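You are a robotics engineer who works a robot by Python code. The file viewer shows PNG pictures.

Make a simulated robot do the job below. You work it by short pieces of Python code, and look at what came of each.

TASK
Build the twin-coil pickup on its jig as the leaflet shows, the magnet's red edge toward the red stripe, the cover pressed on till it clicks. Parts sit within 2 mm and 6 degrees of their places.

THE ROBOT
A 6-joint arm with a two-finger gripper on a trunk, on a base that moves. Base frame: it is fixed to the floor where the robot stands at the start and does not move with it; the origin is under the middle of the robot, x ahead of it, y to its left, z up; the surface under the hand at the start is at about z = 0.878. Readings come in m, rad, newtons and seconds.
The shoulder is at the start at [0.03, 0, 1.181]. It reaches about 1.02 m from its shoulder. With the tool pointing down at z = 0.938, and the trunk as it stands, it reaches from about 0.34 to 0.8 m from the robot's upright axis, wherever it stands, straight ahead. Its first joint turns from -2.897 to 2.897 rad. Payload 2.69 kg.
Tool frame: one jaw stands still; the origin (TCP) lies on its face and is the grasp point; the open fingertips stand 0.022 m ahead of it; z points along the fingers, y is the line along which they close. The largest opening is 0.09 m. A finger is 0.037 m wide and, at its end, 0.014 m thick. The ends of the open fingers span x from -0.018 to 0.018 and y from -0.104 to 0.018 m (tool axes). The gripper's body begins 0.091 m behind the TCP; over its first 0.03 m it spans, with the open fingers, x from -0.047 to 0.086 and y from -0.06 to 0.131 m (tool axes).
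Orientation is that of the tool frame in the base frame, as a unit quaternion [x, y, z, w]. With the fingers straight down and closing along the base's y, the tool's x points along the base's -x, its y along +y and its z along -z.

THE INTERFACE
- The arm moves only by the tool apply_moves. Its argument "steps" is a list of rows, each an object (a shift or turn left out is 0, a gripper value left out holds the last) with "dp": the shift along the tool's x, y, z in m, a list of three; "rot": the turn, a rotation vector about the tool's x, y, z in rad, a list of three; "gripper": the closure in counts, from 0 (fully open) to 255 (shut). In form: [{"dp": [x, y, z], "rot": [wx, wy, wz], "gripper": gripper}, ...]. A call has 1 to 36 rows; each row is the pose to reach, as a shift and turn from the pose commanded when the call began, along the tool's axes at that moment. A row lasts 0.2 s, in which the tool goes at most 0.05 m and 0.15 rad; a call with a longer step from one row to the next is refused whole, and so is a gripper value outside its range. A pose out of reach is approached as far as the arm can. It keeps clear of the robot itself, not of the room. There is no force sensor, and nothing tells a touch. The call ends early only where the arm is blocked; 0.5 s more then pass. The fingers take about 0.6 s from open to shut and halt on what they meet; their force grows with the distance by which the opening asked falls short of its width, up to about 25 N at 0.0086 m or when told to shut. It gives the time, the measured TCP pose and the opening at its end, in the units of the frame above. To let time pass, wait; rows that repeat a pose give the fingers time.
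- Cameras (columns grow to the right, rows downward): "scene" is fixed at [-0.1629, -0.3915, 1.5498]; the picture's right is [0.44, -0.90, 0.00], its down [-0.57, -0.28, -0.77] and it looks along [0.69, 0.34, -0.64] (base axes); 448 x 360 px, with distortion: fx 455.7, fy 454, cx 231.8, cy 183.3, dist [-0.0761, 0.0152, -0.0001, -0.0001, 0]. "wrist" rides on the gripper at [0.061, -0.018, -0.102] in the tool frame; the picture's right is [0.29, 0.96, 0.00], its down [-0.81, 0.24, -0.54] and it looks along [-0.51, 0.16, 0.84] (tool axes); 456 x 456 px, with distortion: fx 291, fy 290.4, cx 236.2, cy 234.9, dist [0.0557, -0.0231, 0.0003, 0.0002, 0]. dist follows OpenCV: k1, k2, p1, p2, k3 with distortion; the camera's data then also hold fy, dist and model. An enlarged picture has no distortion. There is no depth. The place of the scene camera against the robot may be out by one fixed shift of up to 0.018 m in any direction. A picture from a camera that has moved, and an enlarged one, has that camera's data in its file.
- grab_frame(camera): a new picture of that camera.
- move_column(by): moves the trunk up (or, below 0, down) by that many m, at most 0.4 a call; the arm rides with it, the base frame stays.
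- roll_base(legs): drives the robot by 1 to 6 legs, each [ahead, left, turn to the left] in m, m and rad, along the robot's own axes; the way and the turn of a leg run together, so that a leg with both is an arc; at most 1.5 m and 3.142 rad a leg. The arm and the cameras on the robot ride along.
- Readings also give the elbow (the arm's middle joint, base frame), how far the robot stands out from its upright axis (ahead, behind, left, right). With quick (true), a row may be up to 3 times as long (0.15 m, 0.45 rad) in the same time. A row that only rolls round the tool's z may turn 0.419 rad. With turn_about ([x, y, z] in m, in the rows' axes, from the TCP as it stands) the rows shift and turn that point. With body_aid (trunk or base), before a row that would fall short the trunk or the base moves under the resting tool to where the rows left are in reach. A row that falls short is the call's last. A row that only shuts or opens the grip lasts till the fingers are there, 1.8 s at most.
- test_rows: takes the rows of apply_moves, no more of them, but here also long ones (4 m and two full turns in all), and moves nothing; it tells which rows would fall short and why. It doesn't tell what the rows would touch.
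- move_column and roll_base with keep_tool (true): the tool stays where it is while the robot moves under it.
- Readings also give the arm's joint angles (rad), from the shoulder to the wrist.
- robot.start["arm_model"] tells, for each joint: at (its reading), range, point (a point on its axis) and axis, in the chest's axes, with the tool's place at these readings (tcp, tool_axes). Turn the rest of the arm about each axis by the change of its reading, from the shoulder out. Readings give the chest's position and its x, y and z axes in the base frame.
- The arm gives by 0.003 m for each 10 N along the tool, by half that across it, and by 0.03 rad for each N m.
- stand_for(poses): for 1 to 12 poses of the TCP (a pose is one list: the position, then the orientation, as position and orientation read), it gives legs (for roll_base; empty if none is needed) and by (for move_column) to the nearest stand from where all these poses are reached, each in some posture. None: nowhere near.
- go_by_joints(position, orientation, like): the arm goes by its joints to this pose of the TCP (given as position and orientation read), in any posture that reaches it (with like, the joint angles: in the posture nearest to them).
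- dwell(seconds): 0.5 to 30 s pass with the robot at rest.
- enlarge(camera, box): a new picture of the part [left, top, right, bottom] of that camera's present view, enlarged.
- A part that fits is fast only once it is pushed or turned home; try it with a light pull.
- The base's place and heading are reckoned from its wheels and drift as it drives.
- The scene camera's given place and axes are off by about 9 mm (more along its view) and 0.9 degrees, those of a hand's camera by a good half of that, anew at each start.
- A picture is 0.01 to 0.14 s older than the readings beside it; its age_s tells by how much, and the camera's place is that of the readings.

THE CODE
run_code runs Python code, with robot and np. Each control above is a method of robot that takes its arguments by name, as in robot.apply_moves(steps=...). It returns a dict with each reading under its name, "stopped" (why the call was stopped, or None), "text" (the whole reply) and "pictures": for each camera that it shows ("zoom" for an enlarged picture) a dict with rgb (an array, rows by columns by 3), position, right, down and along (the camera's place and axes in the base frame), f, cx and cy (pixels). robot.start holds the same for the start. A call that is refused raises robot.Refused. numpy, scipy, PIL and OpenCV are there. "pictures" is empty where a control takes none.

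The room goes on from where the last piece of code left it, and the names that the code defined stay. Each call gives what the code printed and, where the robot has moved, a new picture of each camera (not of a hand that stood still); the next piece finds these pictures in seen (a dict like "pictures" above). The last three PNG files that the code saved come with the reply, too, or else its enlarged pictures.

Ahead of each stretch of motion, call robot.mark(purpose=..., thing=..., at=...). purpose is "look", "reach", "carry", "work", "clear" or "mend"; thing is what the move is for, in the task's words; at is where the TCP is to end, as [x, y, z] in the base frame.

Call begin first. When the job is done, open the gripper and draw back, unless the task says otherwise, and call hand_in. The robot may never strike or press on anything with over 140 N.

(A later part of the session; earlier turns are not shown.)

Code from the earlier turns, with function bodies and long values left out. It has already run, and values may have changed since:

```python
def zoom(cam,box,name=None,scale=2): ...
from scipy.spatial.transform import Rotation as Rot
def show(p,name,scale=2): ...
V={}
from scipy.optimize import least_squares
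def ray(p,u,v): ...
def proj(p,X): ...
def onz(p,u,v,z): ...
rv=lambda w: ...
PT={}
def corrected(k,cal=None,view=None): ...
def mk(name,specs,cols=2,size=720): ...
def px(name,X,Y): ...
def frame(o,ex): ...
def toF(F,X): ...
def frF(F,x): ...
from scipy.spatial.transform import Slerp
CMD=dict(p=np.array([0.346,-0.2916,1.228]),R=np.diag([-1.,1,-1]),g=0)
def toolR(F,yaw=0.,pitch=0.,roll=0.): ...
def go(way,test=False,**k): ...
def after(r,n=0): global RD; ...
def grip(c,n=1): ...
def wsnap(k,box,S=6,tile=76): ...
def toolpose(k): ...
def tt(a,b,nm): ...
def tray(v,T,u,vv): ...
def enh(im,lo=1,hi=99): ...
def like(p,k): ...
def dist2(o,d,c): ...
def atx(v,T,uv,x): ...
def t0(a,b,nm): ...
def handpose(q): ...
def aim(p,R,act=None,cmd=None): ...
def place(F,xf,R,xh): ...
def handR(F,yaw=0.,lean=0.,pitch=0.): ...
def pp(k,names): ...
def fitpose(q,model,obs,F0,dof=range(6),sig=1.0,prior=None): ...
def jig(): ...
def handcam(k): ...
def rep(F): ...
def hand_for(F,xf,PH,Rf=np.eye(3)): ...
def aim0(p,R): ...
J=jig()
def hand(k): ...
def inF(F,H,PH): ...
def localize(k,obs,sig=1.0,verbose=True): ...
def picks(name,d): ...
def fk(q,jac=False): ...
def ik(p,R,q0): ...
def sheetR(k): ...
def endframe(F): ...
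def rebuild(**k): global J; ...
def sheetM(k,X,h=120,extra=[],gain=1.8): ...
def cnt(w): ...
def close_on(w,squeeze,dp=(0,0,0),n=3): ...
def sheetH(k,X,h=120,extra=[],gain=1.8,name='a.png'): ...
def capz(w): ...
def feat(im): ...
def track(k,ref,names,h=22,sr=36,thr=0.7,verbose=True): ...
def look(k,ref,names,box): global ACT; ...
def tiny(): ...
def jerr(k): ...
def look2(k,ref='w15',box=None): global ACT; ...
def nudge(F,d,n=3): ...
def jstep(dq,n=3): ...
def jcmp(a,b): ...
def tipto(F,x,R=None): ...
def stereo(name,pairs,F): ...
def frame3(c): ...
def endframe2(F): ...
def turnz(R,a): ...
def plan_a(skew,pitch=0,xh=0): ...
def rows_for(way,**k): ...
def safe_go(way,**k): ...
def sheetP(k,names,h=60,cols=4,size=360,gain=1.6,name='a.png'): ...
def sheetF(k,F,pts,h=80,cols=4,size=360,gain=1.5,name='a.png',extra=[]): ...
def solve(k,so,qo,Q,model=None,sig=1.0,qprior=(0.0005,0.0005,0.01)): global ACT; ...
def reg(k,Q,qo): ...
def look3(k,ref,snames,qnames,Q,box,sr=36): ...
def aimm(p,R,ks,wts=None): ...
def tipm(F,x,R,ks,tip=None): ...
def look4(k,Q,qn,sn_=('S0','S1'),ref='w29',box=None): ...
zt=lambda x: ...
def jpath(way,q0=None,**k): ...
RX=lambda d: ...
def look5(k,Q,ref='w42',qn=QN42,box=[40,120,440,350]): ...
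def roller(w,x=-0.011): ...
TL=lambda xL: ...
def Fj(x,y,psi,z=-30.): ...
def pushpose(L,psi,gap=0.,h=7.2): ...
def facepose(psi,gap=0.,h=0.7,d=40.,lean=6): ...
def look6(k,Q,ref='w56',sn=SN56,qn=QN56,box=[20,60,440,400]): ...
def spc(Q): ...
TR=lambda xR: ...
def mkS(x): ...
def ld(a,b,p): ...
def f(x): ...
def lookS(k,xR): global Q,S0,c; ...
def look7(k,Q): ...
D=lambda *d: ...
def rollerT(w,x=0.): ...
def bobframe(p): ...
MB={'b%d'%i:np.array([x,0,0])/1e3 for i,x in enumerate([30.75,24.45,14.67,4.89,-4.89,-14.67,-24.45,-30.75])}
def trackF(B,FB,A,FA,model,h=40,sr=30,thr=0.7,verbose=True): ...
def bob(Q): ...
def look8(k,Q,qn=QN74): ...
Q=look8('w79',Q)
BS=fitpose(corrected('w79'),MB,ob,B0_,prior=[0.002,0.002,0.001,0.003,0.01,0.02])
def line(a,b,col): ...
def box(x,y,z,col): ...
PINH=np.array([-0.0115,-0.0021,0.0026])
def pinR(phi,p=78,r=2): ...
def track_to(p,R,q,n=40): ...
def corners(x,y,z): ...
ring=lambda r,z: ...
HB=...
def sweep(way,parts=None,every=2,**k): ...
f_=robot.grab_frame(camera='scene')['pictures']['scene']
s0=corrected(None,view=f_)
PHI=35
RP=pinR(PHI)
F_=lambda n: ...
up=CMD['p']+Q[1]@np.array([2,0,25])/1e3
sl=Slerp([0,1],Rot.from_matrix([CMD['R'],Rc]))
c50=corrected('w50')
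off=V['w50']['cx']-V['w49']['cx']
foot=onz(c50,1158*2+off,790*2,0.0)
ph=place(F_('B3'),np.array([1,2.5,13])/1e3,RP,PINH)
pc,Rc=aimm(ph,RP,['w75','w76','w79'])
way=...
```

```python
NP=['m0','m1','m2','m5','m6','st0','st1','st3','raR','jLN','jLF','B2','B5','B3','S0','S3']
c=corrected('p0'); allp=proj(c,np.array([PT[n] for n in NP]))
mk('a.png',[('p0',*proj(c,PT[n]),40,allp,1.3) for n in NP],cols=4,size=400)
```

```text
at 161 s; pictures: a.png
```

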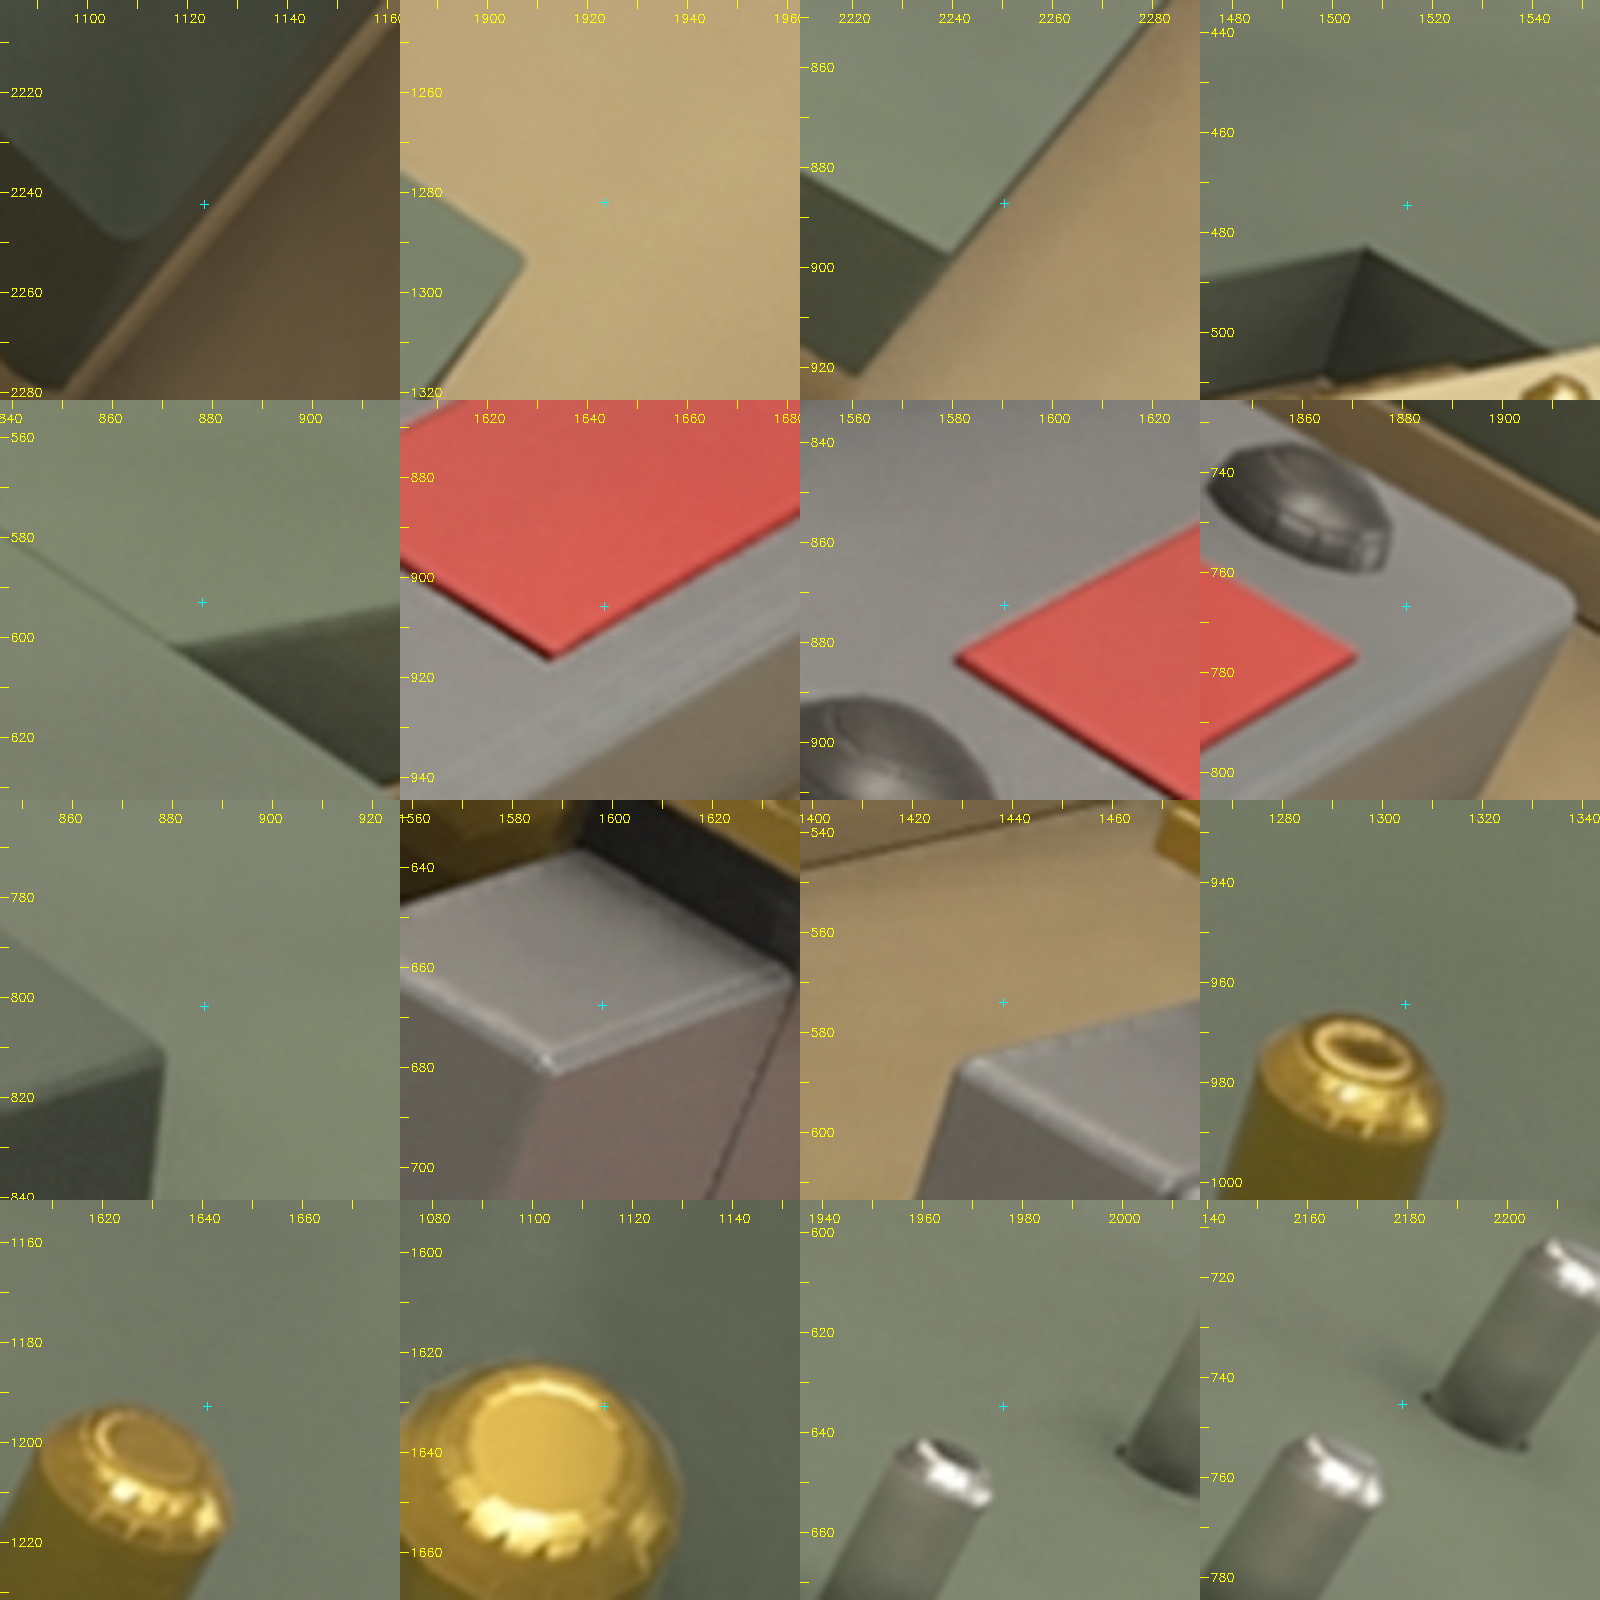

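```python
ob=picks('a.png',dict(m0=(130,243),m1=(528,261),m2=(950,253),m5=(1366,247),m6=(175,650),st0=(552,654),st1=(957,656),st3=(1359,656),raR=(165,1050),jLN=(553,1064),jLF=(959,1062),B2=(1362,1047),B5=(148,1448),B3=(546,1452),S0=(955,1455),S3=(1349,1453)))
ACT=localize('p0',ob,sig={'m0':2,'m1':2,'m2':2,'m5':2,'m6':2,'raR':2,'S0':2,'S3':2})
def pinrel(n):
    F=F_(n) if isinstance(n,str) else n; d=toF(F,frF(ACT,PINH))*1e3
    print('pinch point from pin top: back %.2f, to fixed side %.2f, up %.2f'%tuple(d),'turn deg',Rot.from_matrix(F[1].T@ACT[1]@RP.T@F[1]).as_rotvec(degrees=True).round(2)); return d
pinrel('B3'); tiny()
```

```text
loc [-0.61 -0.09  1.37 -3.1   2.13 -0.52] res {'m0': 1.5, 'm1': 3.6, 'm2': 0.6, 'm5': 1.5, 'm6': 1.1, 'st0': 0.6, 'st1': 0.4, 'st3': 0.3, 'raR': 1.3, 'jLN': 0.8, 'jLF': 0.9, 'B2': 1.7, 'B5': 1.3, 'B3': 0.5, 'S0': 0.4, 'S3': 0.4}
p0 hand-cmd mm [-0.95 -1.12  1.65] mrad [-1.7  0.2 -2.6]
pinch point from pin top: back -2.00, to fixed side 3.53, up 15.88 turn deg [-0.16 -0.02 -0.2 ]
at 161 s; pictures: z.png
```

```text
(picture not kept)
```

```python
def pingoal(n,d): return place(F_(n) if isinstance(n,str) else n,np.array(d)/1e3,RP,PINH),RP
way=[(*aim(*pingoal('B3',[0,1.8,8])),None,0.004),(*aim(*pingoal('B3',[0,1.3,2])),None,0.003),(*aim(*pingoal('B3',[0,0.6,-0.2])),None,0.0015)]
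robot.mark(purpose='reach',thing='brass pin',at=[float(x) for x in way[-1][0]])
go(way)
wsnap('p1',[100,40,420,420])
ob=track('p1','p0',['m0','m1','m2','m5','m6','st0','st1','st3','raR','jLN','B2','B5','B3'])
ACT=localize('p1',ob); pinrel('B3')
mk('a.png',[('p1',*proj(corrected('p1'),PT['B3']),300,proj(handcam('p1'),np.array([PINH,rollerT(0.0115,-0.0115)])),1.3)],cols=1,size=900)
zoom('scene',[150,155,200,195],'b.png',2)
```

```text
rows 7 t 162.7 stopped None pos [0.4991, 0.0683, 0.9088] pos-cmd mm [1.3 2.3 1.3] rot mrad [ 0.6 -0.8 -5.7] width 0.0115
ncc {'m0': 0.26, 'm1': 0.99, 'm2': 0.98, 'm5': 0.7, 'm6': 1.0, 'st0': 0.99, 'st1': 0.94, 'st3': 0.99, 'raR': 0.99, 'jLN': 0.99, 'B2': 0.95, 'B5': 0.95, 'B3': 0.73}
loc [-0.35 -1.79  0.95 -1.45 -0.49  3.28] res {'m1': 1.7, 'm2': 1.4, 'm6': 0.1, 'st0': 0.3, 'st1': 1.0, 'st3': 0.9, 'raR': 0.7, 'jLN': 0.4, 'B2': 1.3, 'B5': 2.4, 'B3': 12.5}
p1 hand-cmd mm [-0.41  0.45  0.74] mrad [-0.6 -3.3 -3.9]
pinch point from pin top: back 1.44, to fixed side -0.27, up -1.10 turn deg [-0.21 -0.02 -0.07]
at 163 s; pictures: scene, wrist, a.png, b.png
```

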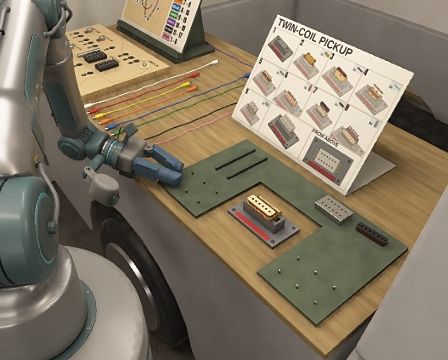

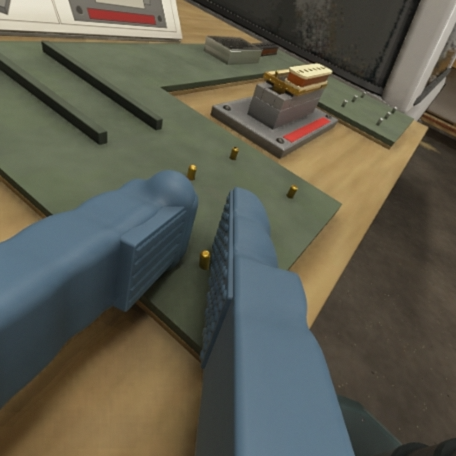

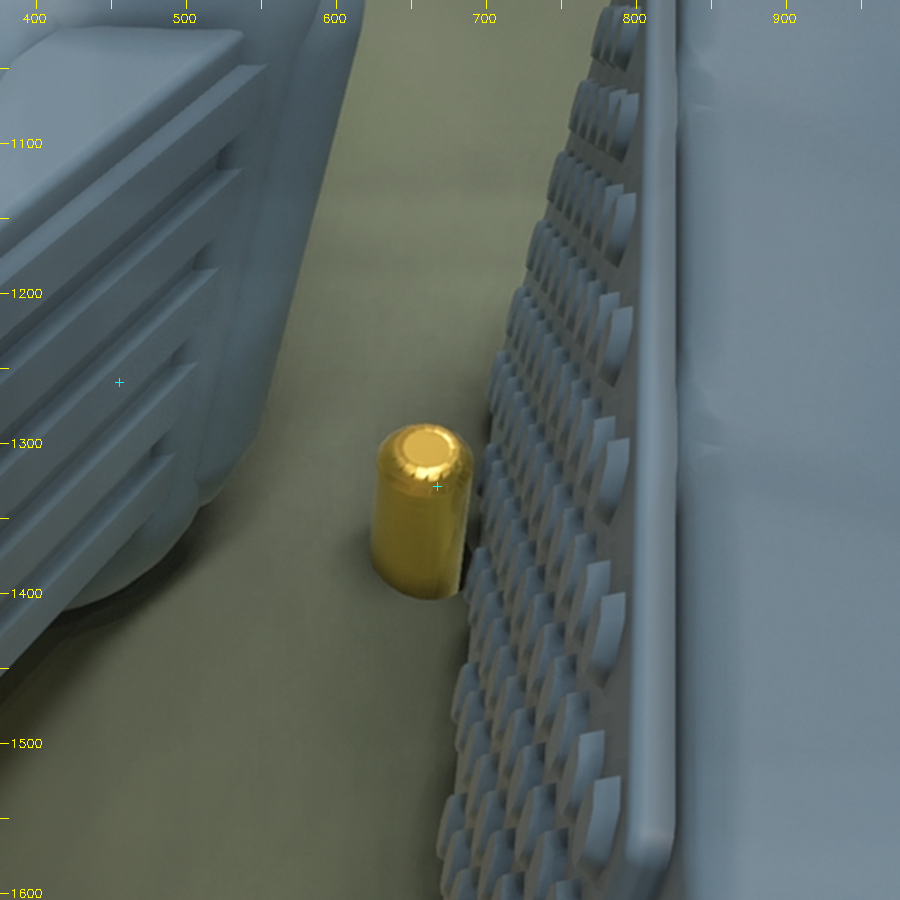

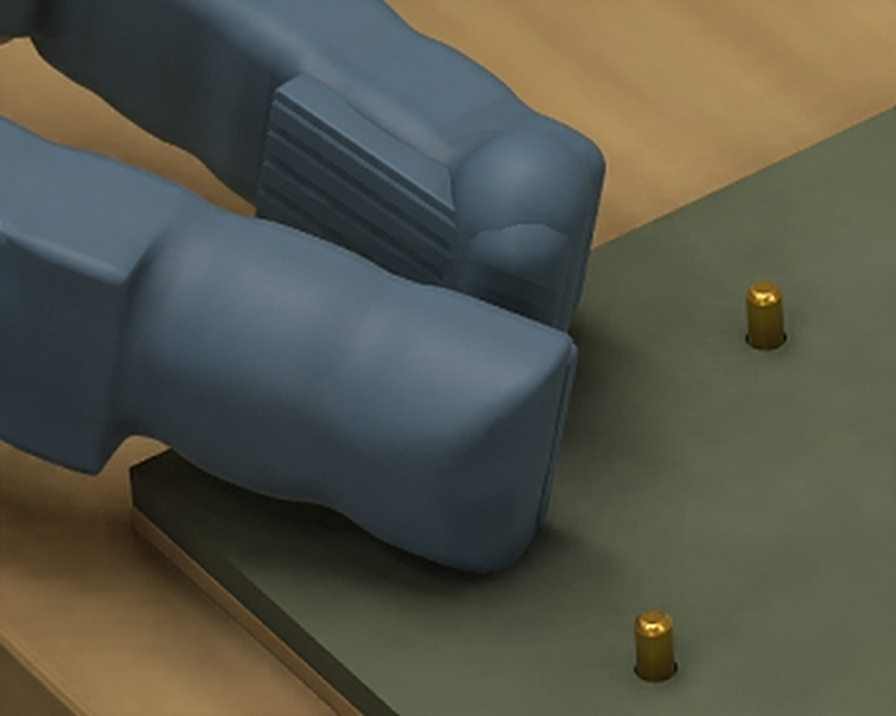

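```python
ob.pop('B3'); ACT=localize('p1',ob); pinrel('B3'); c=corrected('p1')
def circ(cn,r,n=24,R=np.eye(3)): t=np.linspace(0,2*np.pi,n,endpoint=False); return cn+np.c_[r*np.cos(t),r*np.sin(t),0*t]@R.T
top=onz(c,661,1303,PT['B3'][2]); print('top moved',toF(F_('B3'),top)*1e3,'in hand',toF(ACT,top)*1e3)
pts=np.r_[circ(PT['B3']-[0,0,0.0082],0.0024),circ(PT['B3']-[0,0,0.0011],0.0024),circ(PT['B3'],0.0013,12)]
pad=frF(ACT,np.array([[-15.5,0.3,z] for z in np.arange(-10,20,2.)])/1e3)
mk('a.png',[('p1',665,1345,90,np.r_[proj(c,pts),proj(c,pad)],1.6)],cols=1,size=900)
```

```text
loc [ 0.07 -1.85  0.95 -1.25  0.28  1.05] res {'m1': 0.5, 'm2': 0.2, 'm6': 0.5, 'st0': 0.1, 'st1': 1.0, 'st3': 0.2, 'raR': 0.5, 'jLN': 0.5, 'B2': 0.3, 'B5': 0.6}
p1 hand-cmd mm [0.01 0.39 0.74] mrad [-0.4 -2.5 -6.1]
pinch point from pin top: back 1.30, to fixed side -0.67, up -1.10 turn deg [-0.17 -0.04 -0.2 ]
top moved [-0.0904 -1.5184  0.    ] in hand [-10.1412  -2.9986   3.6964]
at 163 s; pictures: a.png
```

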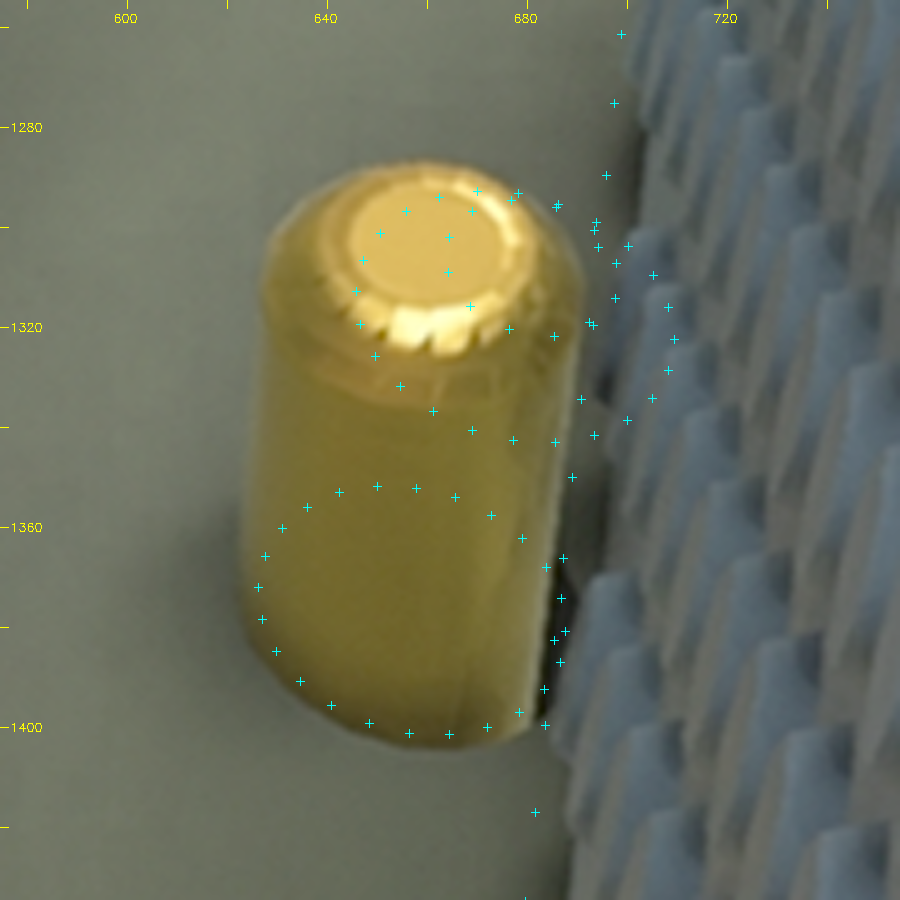

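```python
nudge(F_('B3'),[-1.2,0.7,0.1],n=2)
wsnap('p2',[100,40,420,420])
ob=track('p2','p1',['m1','m2','m5','m6','st0','st1','st3','raR','jLN','B2','B5'],verbose=False)
ACT=localize('p2',ob); pinrel('B3'); c=corrected('p2')
pad=frF(ACT,np.array([[-15.5,0.3,z] for z in np.arange(-10,20,2.)])/1e3)
mk('a.png',[('p2',665,1345,120,np.r_[proj(c,pts),proj(c,pad)],1.6)],cols=1,size=700)
```

```text
rows 2 t 163.9 stopped None pos [0.4988, 0.0664, 0.908] pos-cmd mm [1.5 1.7 0.4] rot mrad [-2.4 -0.4 -2.5] width 0.0115
loc [-0.63 -0.52  0.4  -0.75  0.37 -2.19] res {'m1': 0.2, 'm2': 0.3, 'm5': 1.7, 'm6': 0.4, 'st0': 0.2, 'st1': 0.6, 'st3': 0.2, 'raR': 0.2, 'jLN': 0.4, 'B2': 0.1, 'B5': 0.2}
p2 hand-cmd mm [-0.04  0.18  0.44] mrad [-0.5 -2.4 -6.2]
pinch point from pin top: back -0.10, to fixed side 0.13, up -1.30 turn deg [-0.16 -0.04 -0.21]
at 164 s; pictures: scene, wrist, a.png
```

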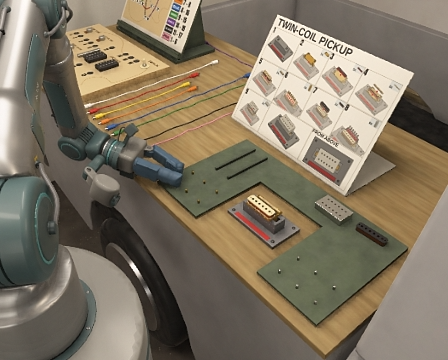

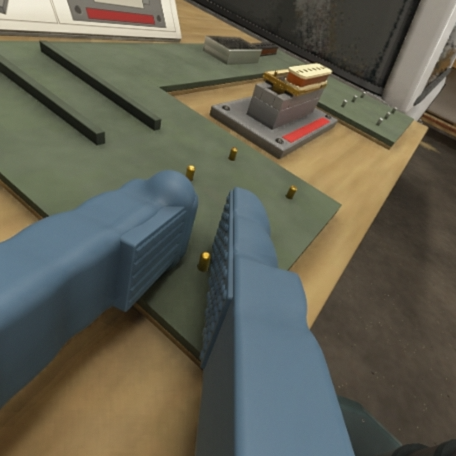

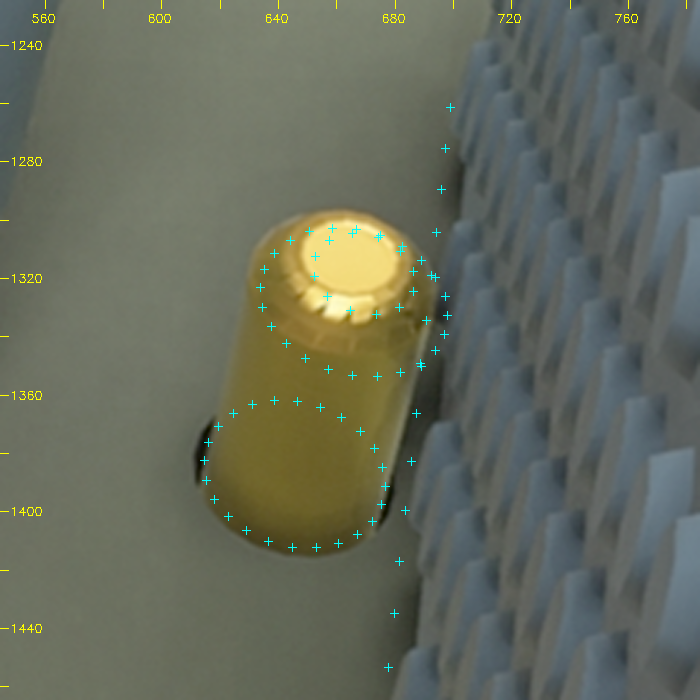

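```python
print(cnt(0.0015),cnt(0.0))
grip(cnt(0.0015))
wsnap('p3',[100,40,420,420])
ob=track('p3','p1',['m1','m2','m5','m6','st0','st1','st3','raR','jLN','B2','B5'],verbose=False)
ACT=localize('p3',ob); pinrel('B3'); c=corrected('p3')
mk('a.png',[('p3',665,1345,120,proj(c,pts),1.8),('p3',665,1245,400,None,1.5)],cols=2,size=700)
```

```text
250 255
rows 1 t 164.9 stopped None pos [0.4973, 0.068, 0.9082] pos-cmd mm [0.  3.3 0.6] rot mrad [-2.5  1.8 -4.3] width 0.0043
loc [-0.55 -0.53 -0.12 -0.33  0.55 -2.23] res {'m1': 0.1, 'm2': 0.4, 'm5': 1.6, 'm6': 0.2, 'st0': 0.5, 'st1': 0.2, 'st3': 0.4, 'raR': 0.3, 'jLN': 0.1, 'B2': 0.0, 'B5': 0.2}
p3 hand-cmd mm [-0.3  -0.    0.42] mrad [-2.1 -0.6 -6.2]
pinch point from pin top: back -0.25, to fixed side 0.45, up -1.33 turn deg [-0.04  0.03 -0.21]
at 165 s; pictures: scene, wrist, a.png
```

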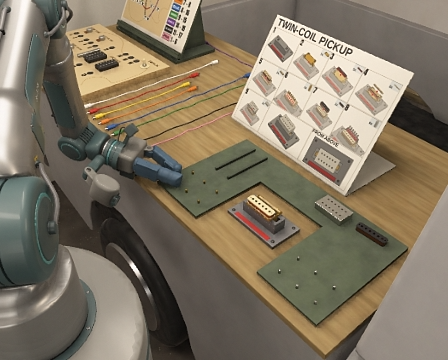

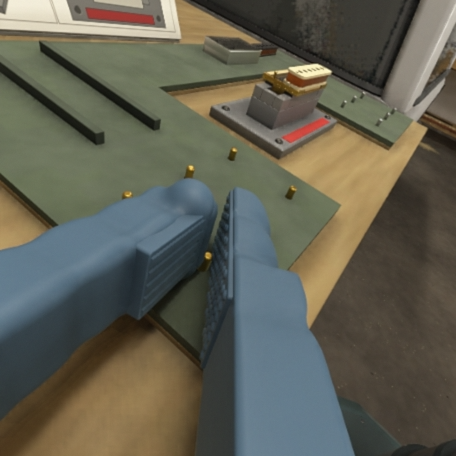

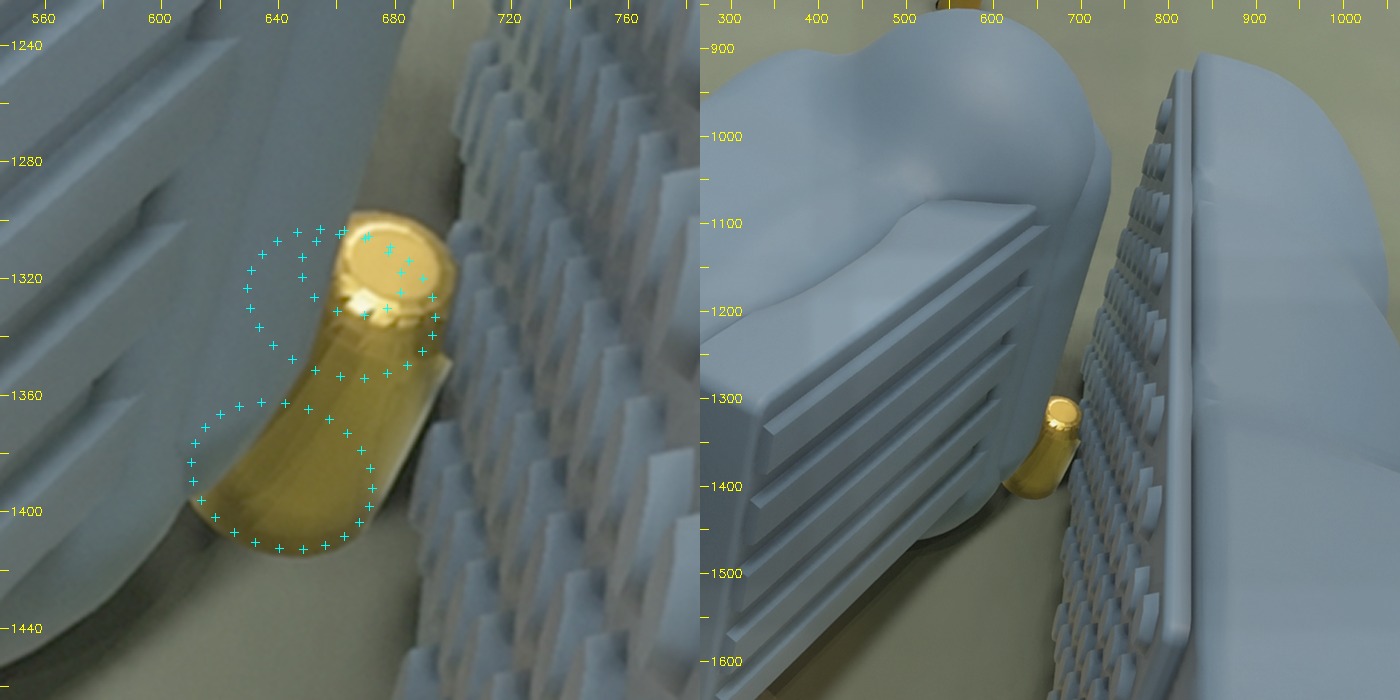

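```python
robot.mark(purpose='carry',thing='brass pin',at=[float(x) for x in CMD['p']+[0,0,0.016]])
go([(CMD['p']+F_('B3')[1]@np.array([0,-0.4,4])/1e3,None,None,0.002),(CMD['p']+F_('B3')[1]@np.array([0,-0.4,16])/1e3,None,None,0.004)])
wsnap('p4',[170,220,240,300])
show(V['p4'],'a.png',1.6)
zoom('scene',[160,160,200,192],'b.png',2)
```

```text
rows 6 t 166.6 stopped None pos [0.4976, 0.0658, 0.9253] pos-cmd mm [-0.1  1.1  1.7] rot mrad [-2.5  1.8 -4.3] width 0.0043
at 167 s; pictures: scene, wrist, a.png, b.png
```

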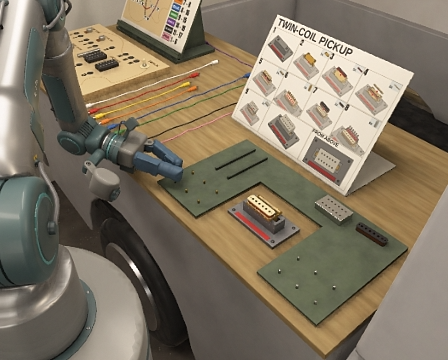

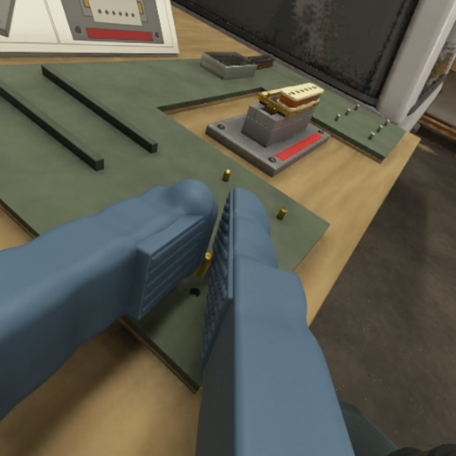

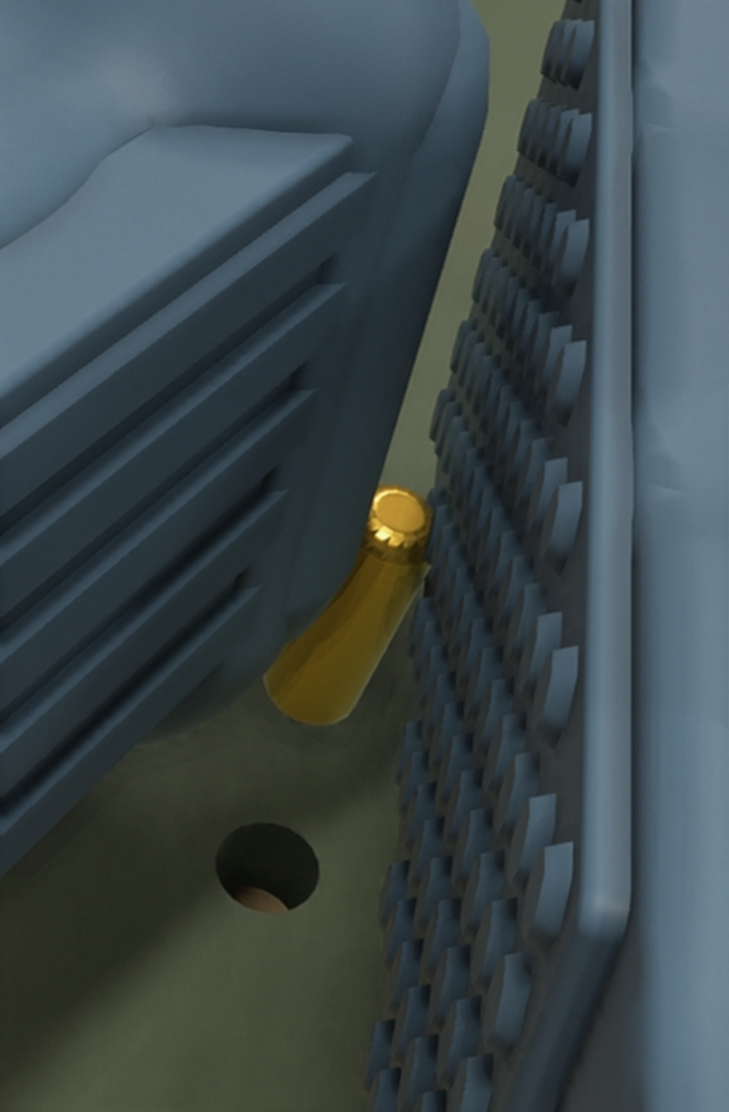

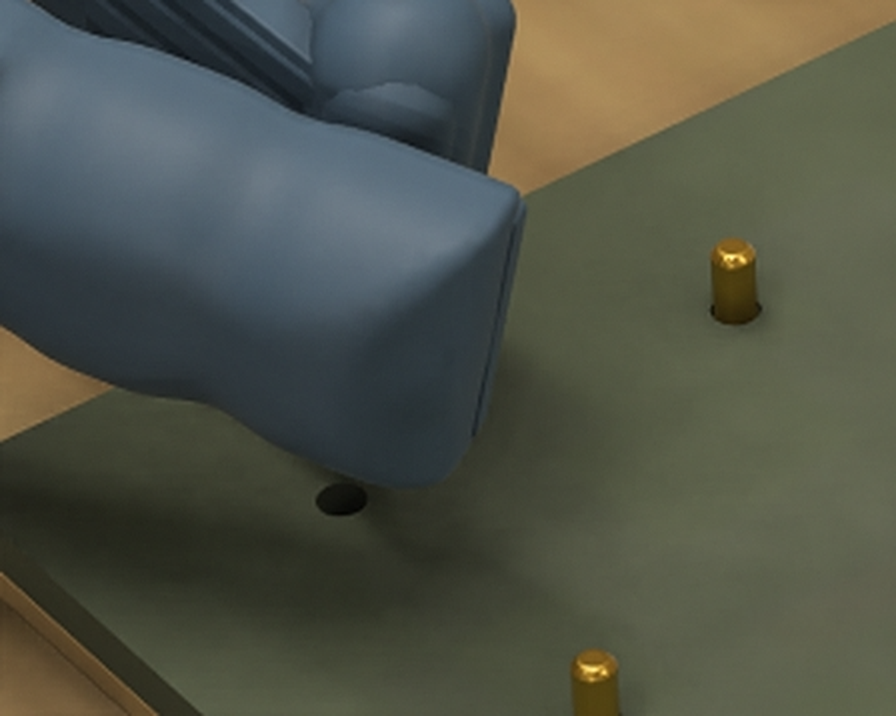

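```python
hc=handcam('p4'); u=proj(hc,np.array([-0.0175,-0.003,0.001])); print(u)
topH=toF(ACT,onz(corrected('p3'),678,1315,PT['B3'][2])); print(topH*1e3)
dnH=ACT[1].T@np.array([0,0,-1.]); print(dnH)
mk('a.png',[('p4',*u,100,proj(hc,np.array([topH,topH+dnH*0.0163])),2.0)],cols=1,size=1000)
```

```text
[203.1096 405.1342]
[-10.1252  -1.6449   2.706 ]
[-0.9783 -0.0065  0.2072]
at 167 s; pictures: a.png
```

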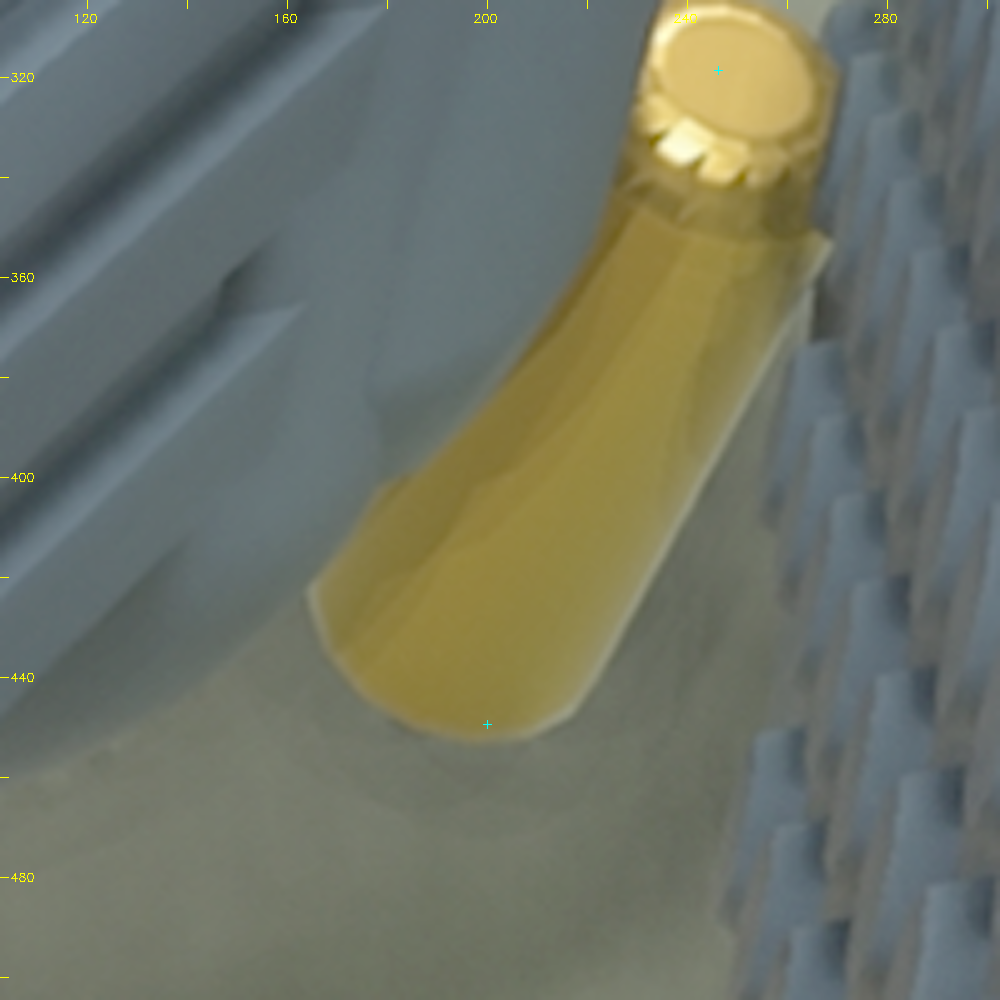

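```python
def seg_dist(o,d,A,B):
    "least distance from a ray to the solid cylinder's axis segment rim model: signed miss of a cylinder A-B of radius 2.4 mm"
    a=(B-A)/np.linalg.norm(B-A); w=np.cross(d,a); w/=np.linalg.norm(w); return w@(A-o)
def rim_dist(cam,uv,Cn,a,r=0.0024):
    e1=np.cross(a,[0,1,0.]); e1/=np.linalg.norm(e1); e2=np.cross(a,e1); t=np.linspace(0,2*np.pi,720)
    P=proj(cam,Cn+r*(np.cos(t)[:,None]*e1+np.sin(t)[:,None]*e2)); cn=proj(cam,Cn); dd=np.linalg.norm(P-uv,axis=1); i=dd.argmin()
    return dd[i]*np.sign(np.linalg.norm(uv-cn)-np.linalg.norm(P[i]-cn))
def fitpin(cam,top,right,arc,T0,a0,l=0.0145,sl=0.0001,sa=0.15,left=[]):
    def un(x): a=a0+np.array([0,x[3],x[4]]); return T0+x[:3],a/np.linalg.norm(a),l+x[5]
    def f(x):
        T,a,L=un(x); r=list(proj(cam,T)-top)
        r+=[(abs(seg_dist(*ray(cam,*p),T,T+a*L))-0.0024)*12500 for p in right+left]
        r+=[rim_dist(cam,np.array(p),T+a*L,a) for p in arc]
        return np.r_[r,(x[:3]@a0)/0.0001,x[5]/sl,x[4]/sa]
    s=least_squares(f,np.zeros(6),x_scale=[1e-3]*3+[.05,.05,1e-3],diff_step=None); T,a,L=un(s.x)
    print('res',s.fun.round(1),'top',(T*1e3).round(2),'tilt side %.1f along %.1f deg'%tuple(np.degrees(s.x[3:5])),'L %.2f'%(L*1e3)); return T,a,L
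right=[(266,357),(250,387),(232,421),(221,442)]; arc=[(165,424),(170,436),(180,447),(192,452),(205,452.5),(215,448.5)]
for l in (0.0135,0.0145,0.0152): fitpin(hc,np.array([246.5,319.5]),right,arc,topH,dnH,l)
mk('a.png',[('p3',660,1360,80,None,2.0)],cols=1,size=800)
print([k for k in V if k[0]=='s'])
zoom('scene',[300,85,322,103],'b.png',2)
```

```text
res [ 0.6  0.4  0.8  0.2 -0.3 -0.6 -0.1 -0.8  0.3  0.3  0.3 -0.1 -0.   0.  -0. ] top [-10.15  -1.57   2.61] tilt side -4.5 along -0.3 deg L 13.50
res [ 0.6  0.3  0.8  0.3 -0.2 -0.4  0.4 -0.7  0.1  0.1  0.2  0.1 -0.  -0.   0.4] top [-10.14  -1.57   2.61] tilt side -3.8 along 3.1 deg L 14.50
res [ 0.7  0.3  0.8  0.3 -0.1 -0.3  0.7 -0.7 -0.1 -0.1  0.2  0.3 -0.  -0.   0.6] top [-10.14  -1.57   2.61] tilt side -3.4 along 5.1 deg L 15.20
['s0', 's1', 's2', 's3', 's4', 's5', 's6', 's7']
at 167 s; pictures: a.png, b.png
```

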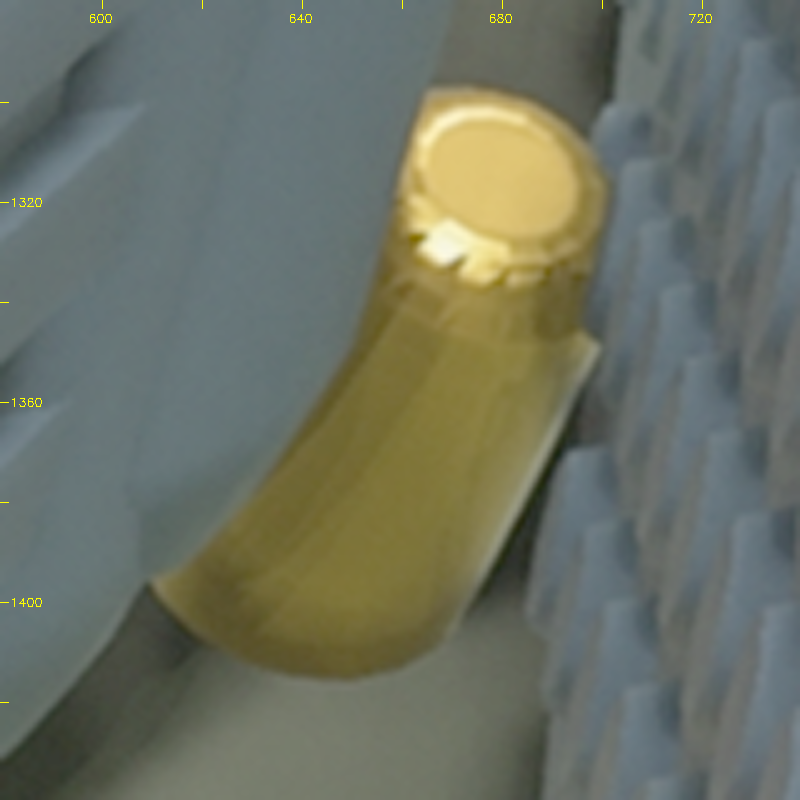

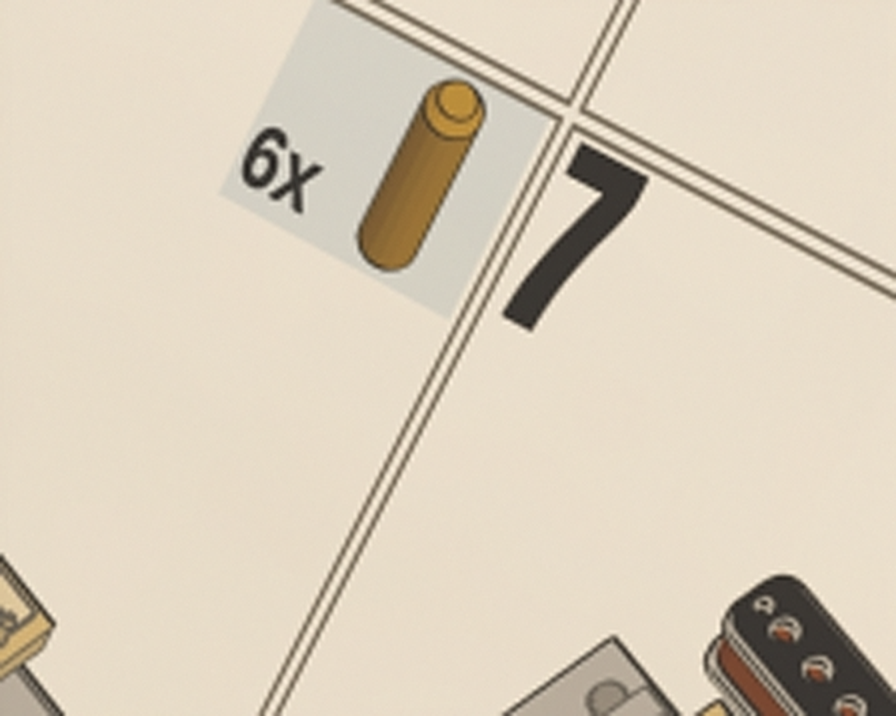

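```python
PINL=0.0163
Tp,ap,_=fitpin(hc,np.array([246.5,319.5]),right,arc,topH,dnH,0.0136)
def upright(R,a):
    "least turn of hand attitude R that makes the hand direction a point straight down"
    v=R@a; w=np.cross(v,[0,0,-1.]); n=np.linalg.norm(w); return (rv(w/n*np.arcsin(n)) if n>1e-9 else np.eye(3))@R
def holeF(B,i): return frF(B,MB['b%d'%i]),F_('B3')[1]
def holegoal(F,d,T,a): R=upright(RP,a); return place(F,np.array(d)/1e3,R,T+a*PINL),R
HF=holeF(BS,1)
pc,Rc=aimm(*holegoal(HF,[0,0,5],Tp,ap),['p0','p1','p2'])
mid=pc+J[1]@np.array([70,25,6])/1e3
way=[(CMD['p']+J[1]@np.array([-25,-10,28])/1e3,None,None,0.02),(mid,Rc,None,0.03),(pc,Rc,None,0.02)]
jpath(way); sweep(way,parts=['fixed','blob','wrist'])
robot.mark(purpose='carry',thing='brass pin',at=[float(x) for x in pc])
safe_go(way)
wsnap('p5',[10,10,446,446])
show(V['p5'],'a.png',0.55)
```

```text
res [ 0.6  0.3  0.8  0.2 -0.3 -0.5 -0.  -0.8  0.3  0.3  0.3 -0.1 -0.   0.   0. ] top [-10.15  -1.57   2.61] tilt side -4.5 along 0.0 deg L 13.60
11 min [-0.59  0.95  1.77 -1.47  1.37 -0.26] max [-0.23  1.1   2.1  -1.1   1.48 -0.18] end [-0.23  0.95  2.1  -1.47  1.37 -0.18] largest step [0.06 0.03 0.06 0.06 0.02 0.02]
0 fixed [196, 66, -8] blob [245, 199, -13] wrist [383, 188, -1]
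2 fixed [173, 57, 12] blob [222, 190, 8] wrist [360, 179, 19]
4 fixed [117, 40, 27] blob [166, 173, 26] wrist [304, 162, 34]
6 fixed [66, 23, 31] blob [114, 157, 33] wrist [252, 145, 37]
8 fixed [30, 11, 29] blob [78, 144, 31] wrist [216, 133, 36]
10 fixed [10, 3, 25] blob [59, 137, 27] wrist [197, 125, 31]
rows 11 t 169.3 stopped None pos [0.4807, -0.1333, 0.9667] pos-cmd mm [0.3 2.1 1.1] rot mrad [ 1.2  0.6 -3.6] width 0.0043
at 169 s; pictures: scene, wrist, a.png
```

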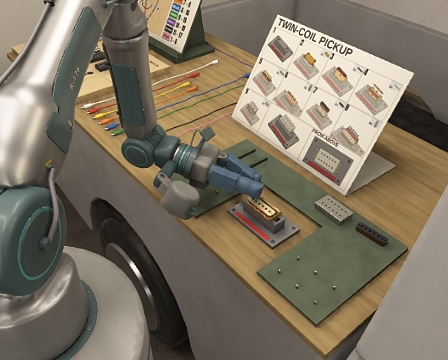

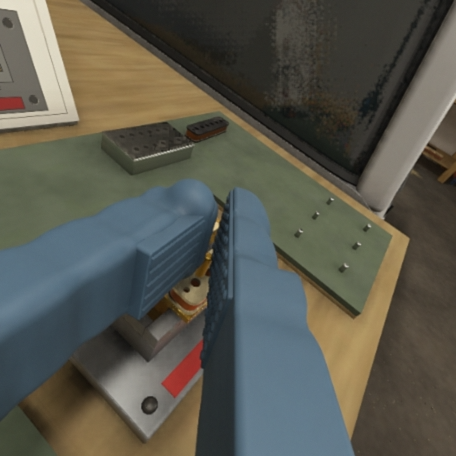

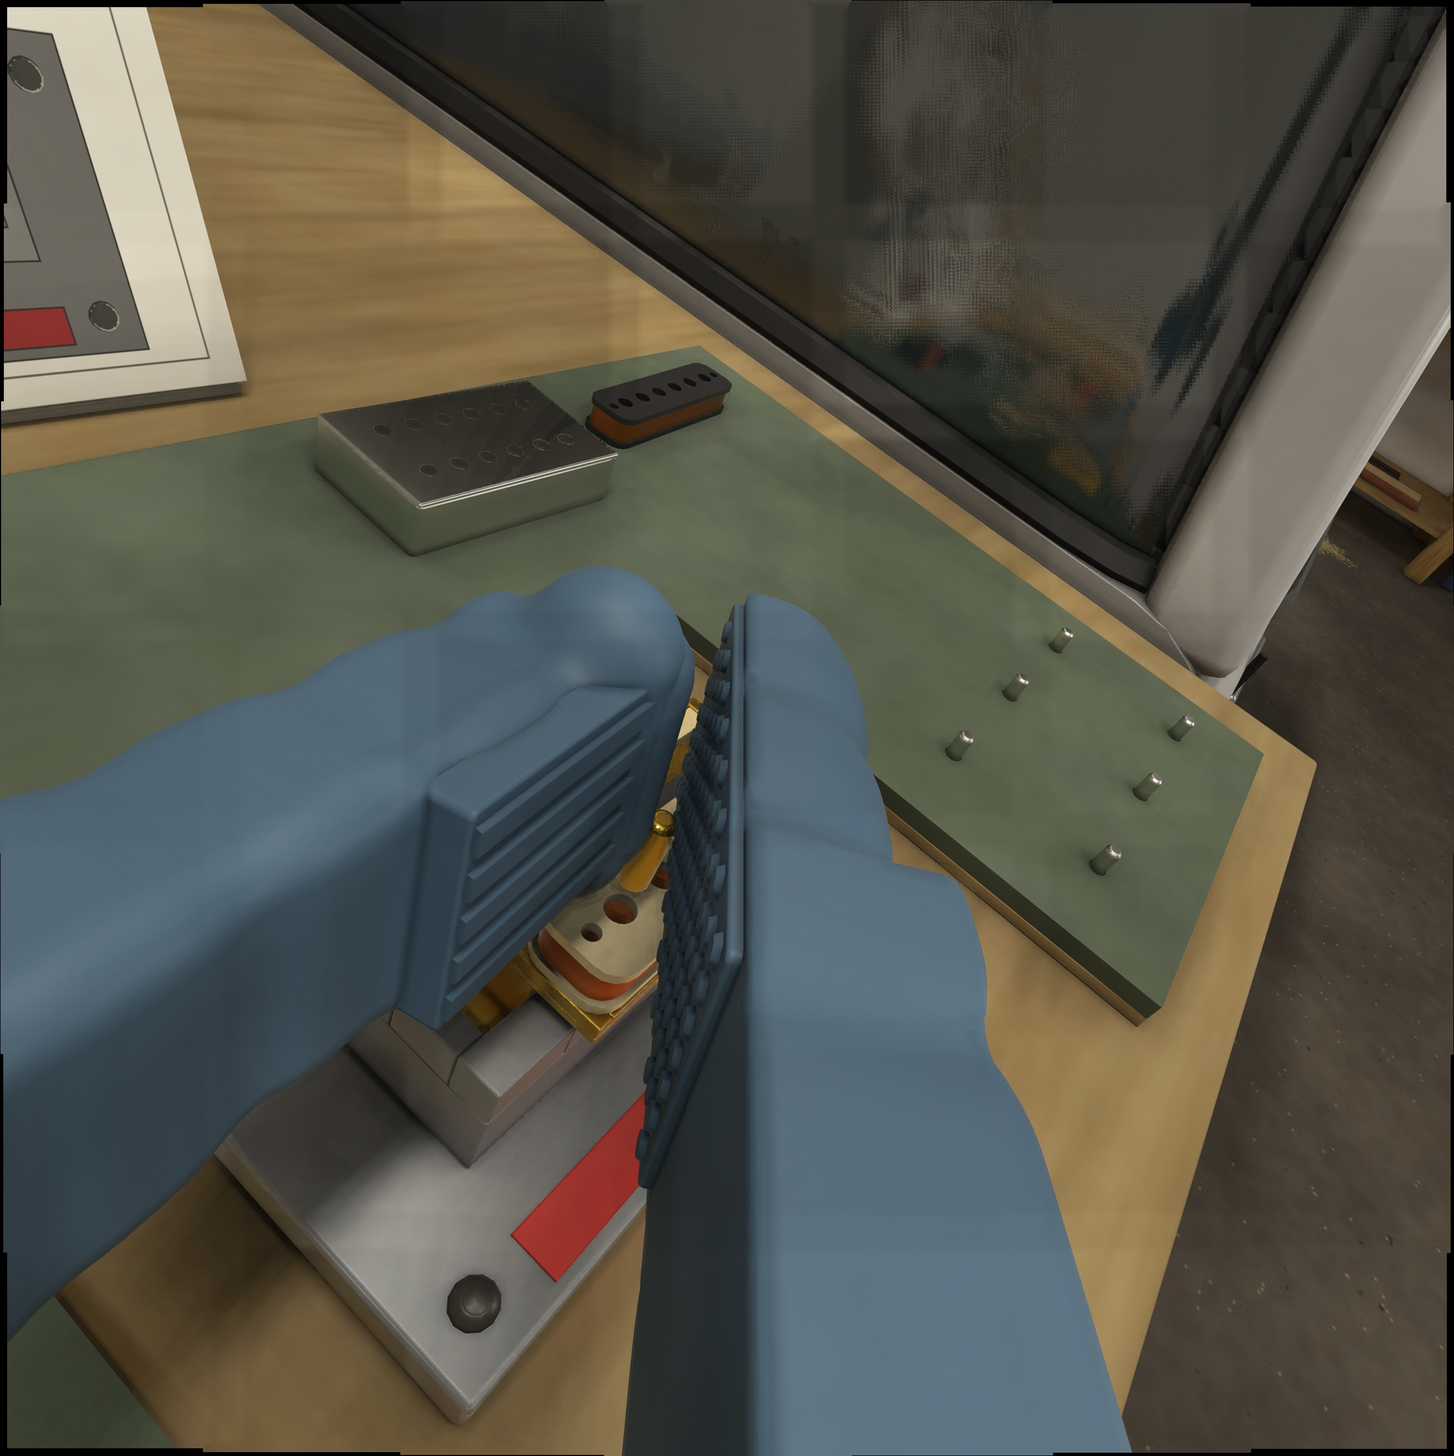

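```python
for i in range(8): PT['h%d'%i]=frF(BS,MB['b%d'%i])
NJ=['st0','st1','jLN','m2','m3','m4','S0','S3','S2','S5','bk0','bk7','cv0','h0','h1']
c=corrected('p5'); allp=proj(c,np.array([PT[n] for n in NJ]))
hc=handcam('p5'); pinp=proj(hc,np.r_[[Tp],circ(Tp+ap*0.0136,0.0024,R=np.array([np.cross(ap,[0,1,0]),np.cross(ap,np.cross(ap,[0,1,0])),ap]).T)])
mk('a.png',[('p5',*proj(c,PT[n]),40 if n[0]!='h' else 50,allp,1.3 if n[:2] not in('bk','cv') else 2.2) for n in NJ]+[('p5',*proj(hc,Tp+ap*0.007),100,pinp,1.6)],cols=4,size=400)
```

```text
at 169 s; pictures: a.png
```

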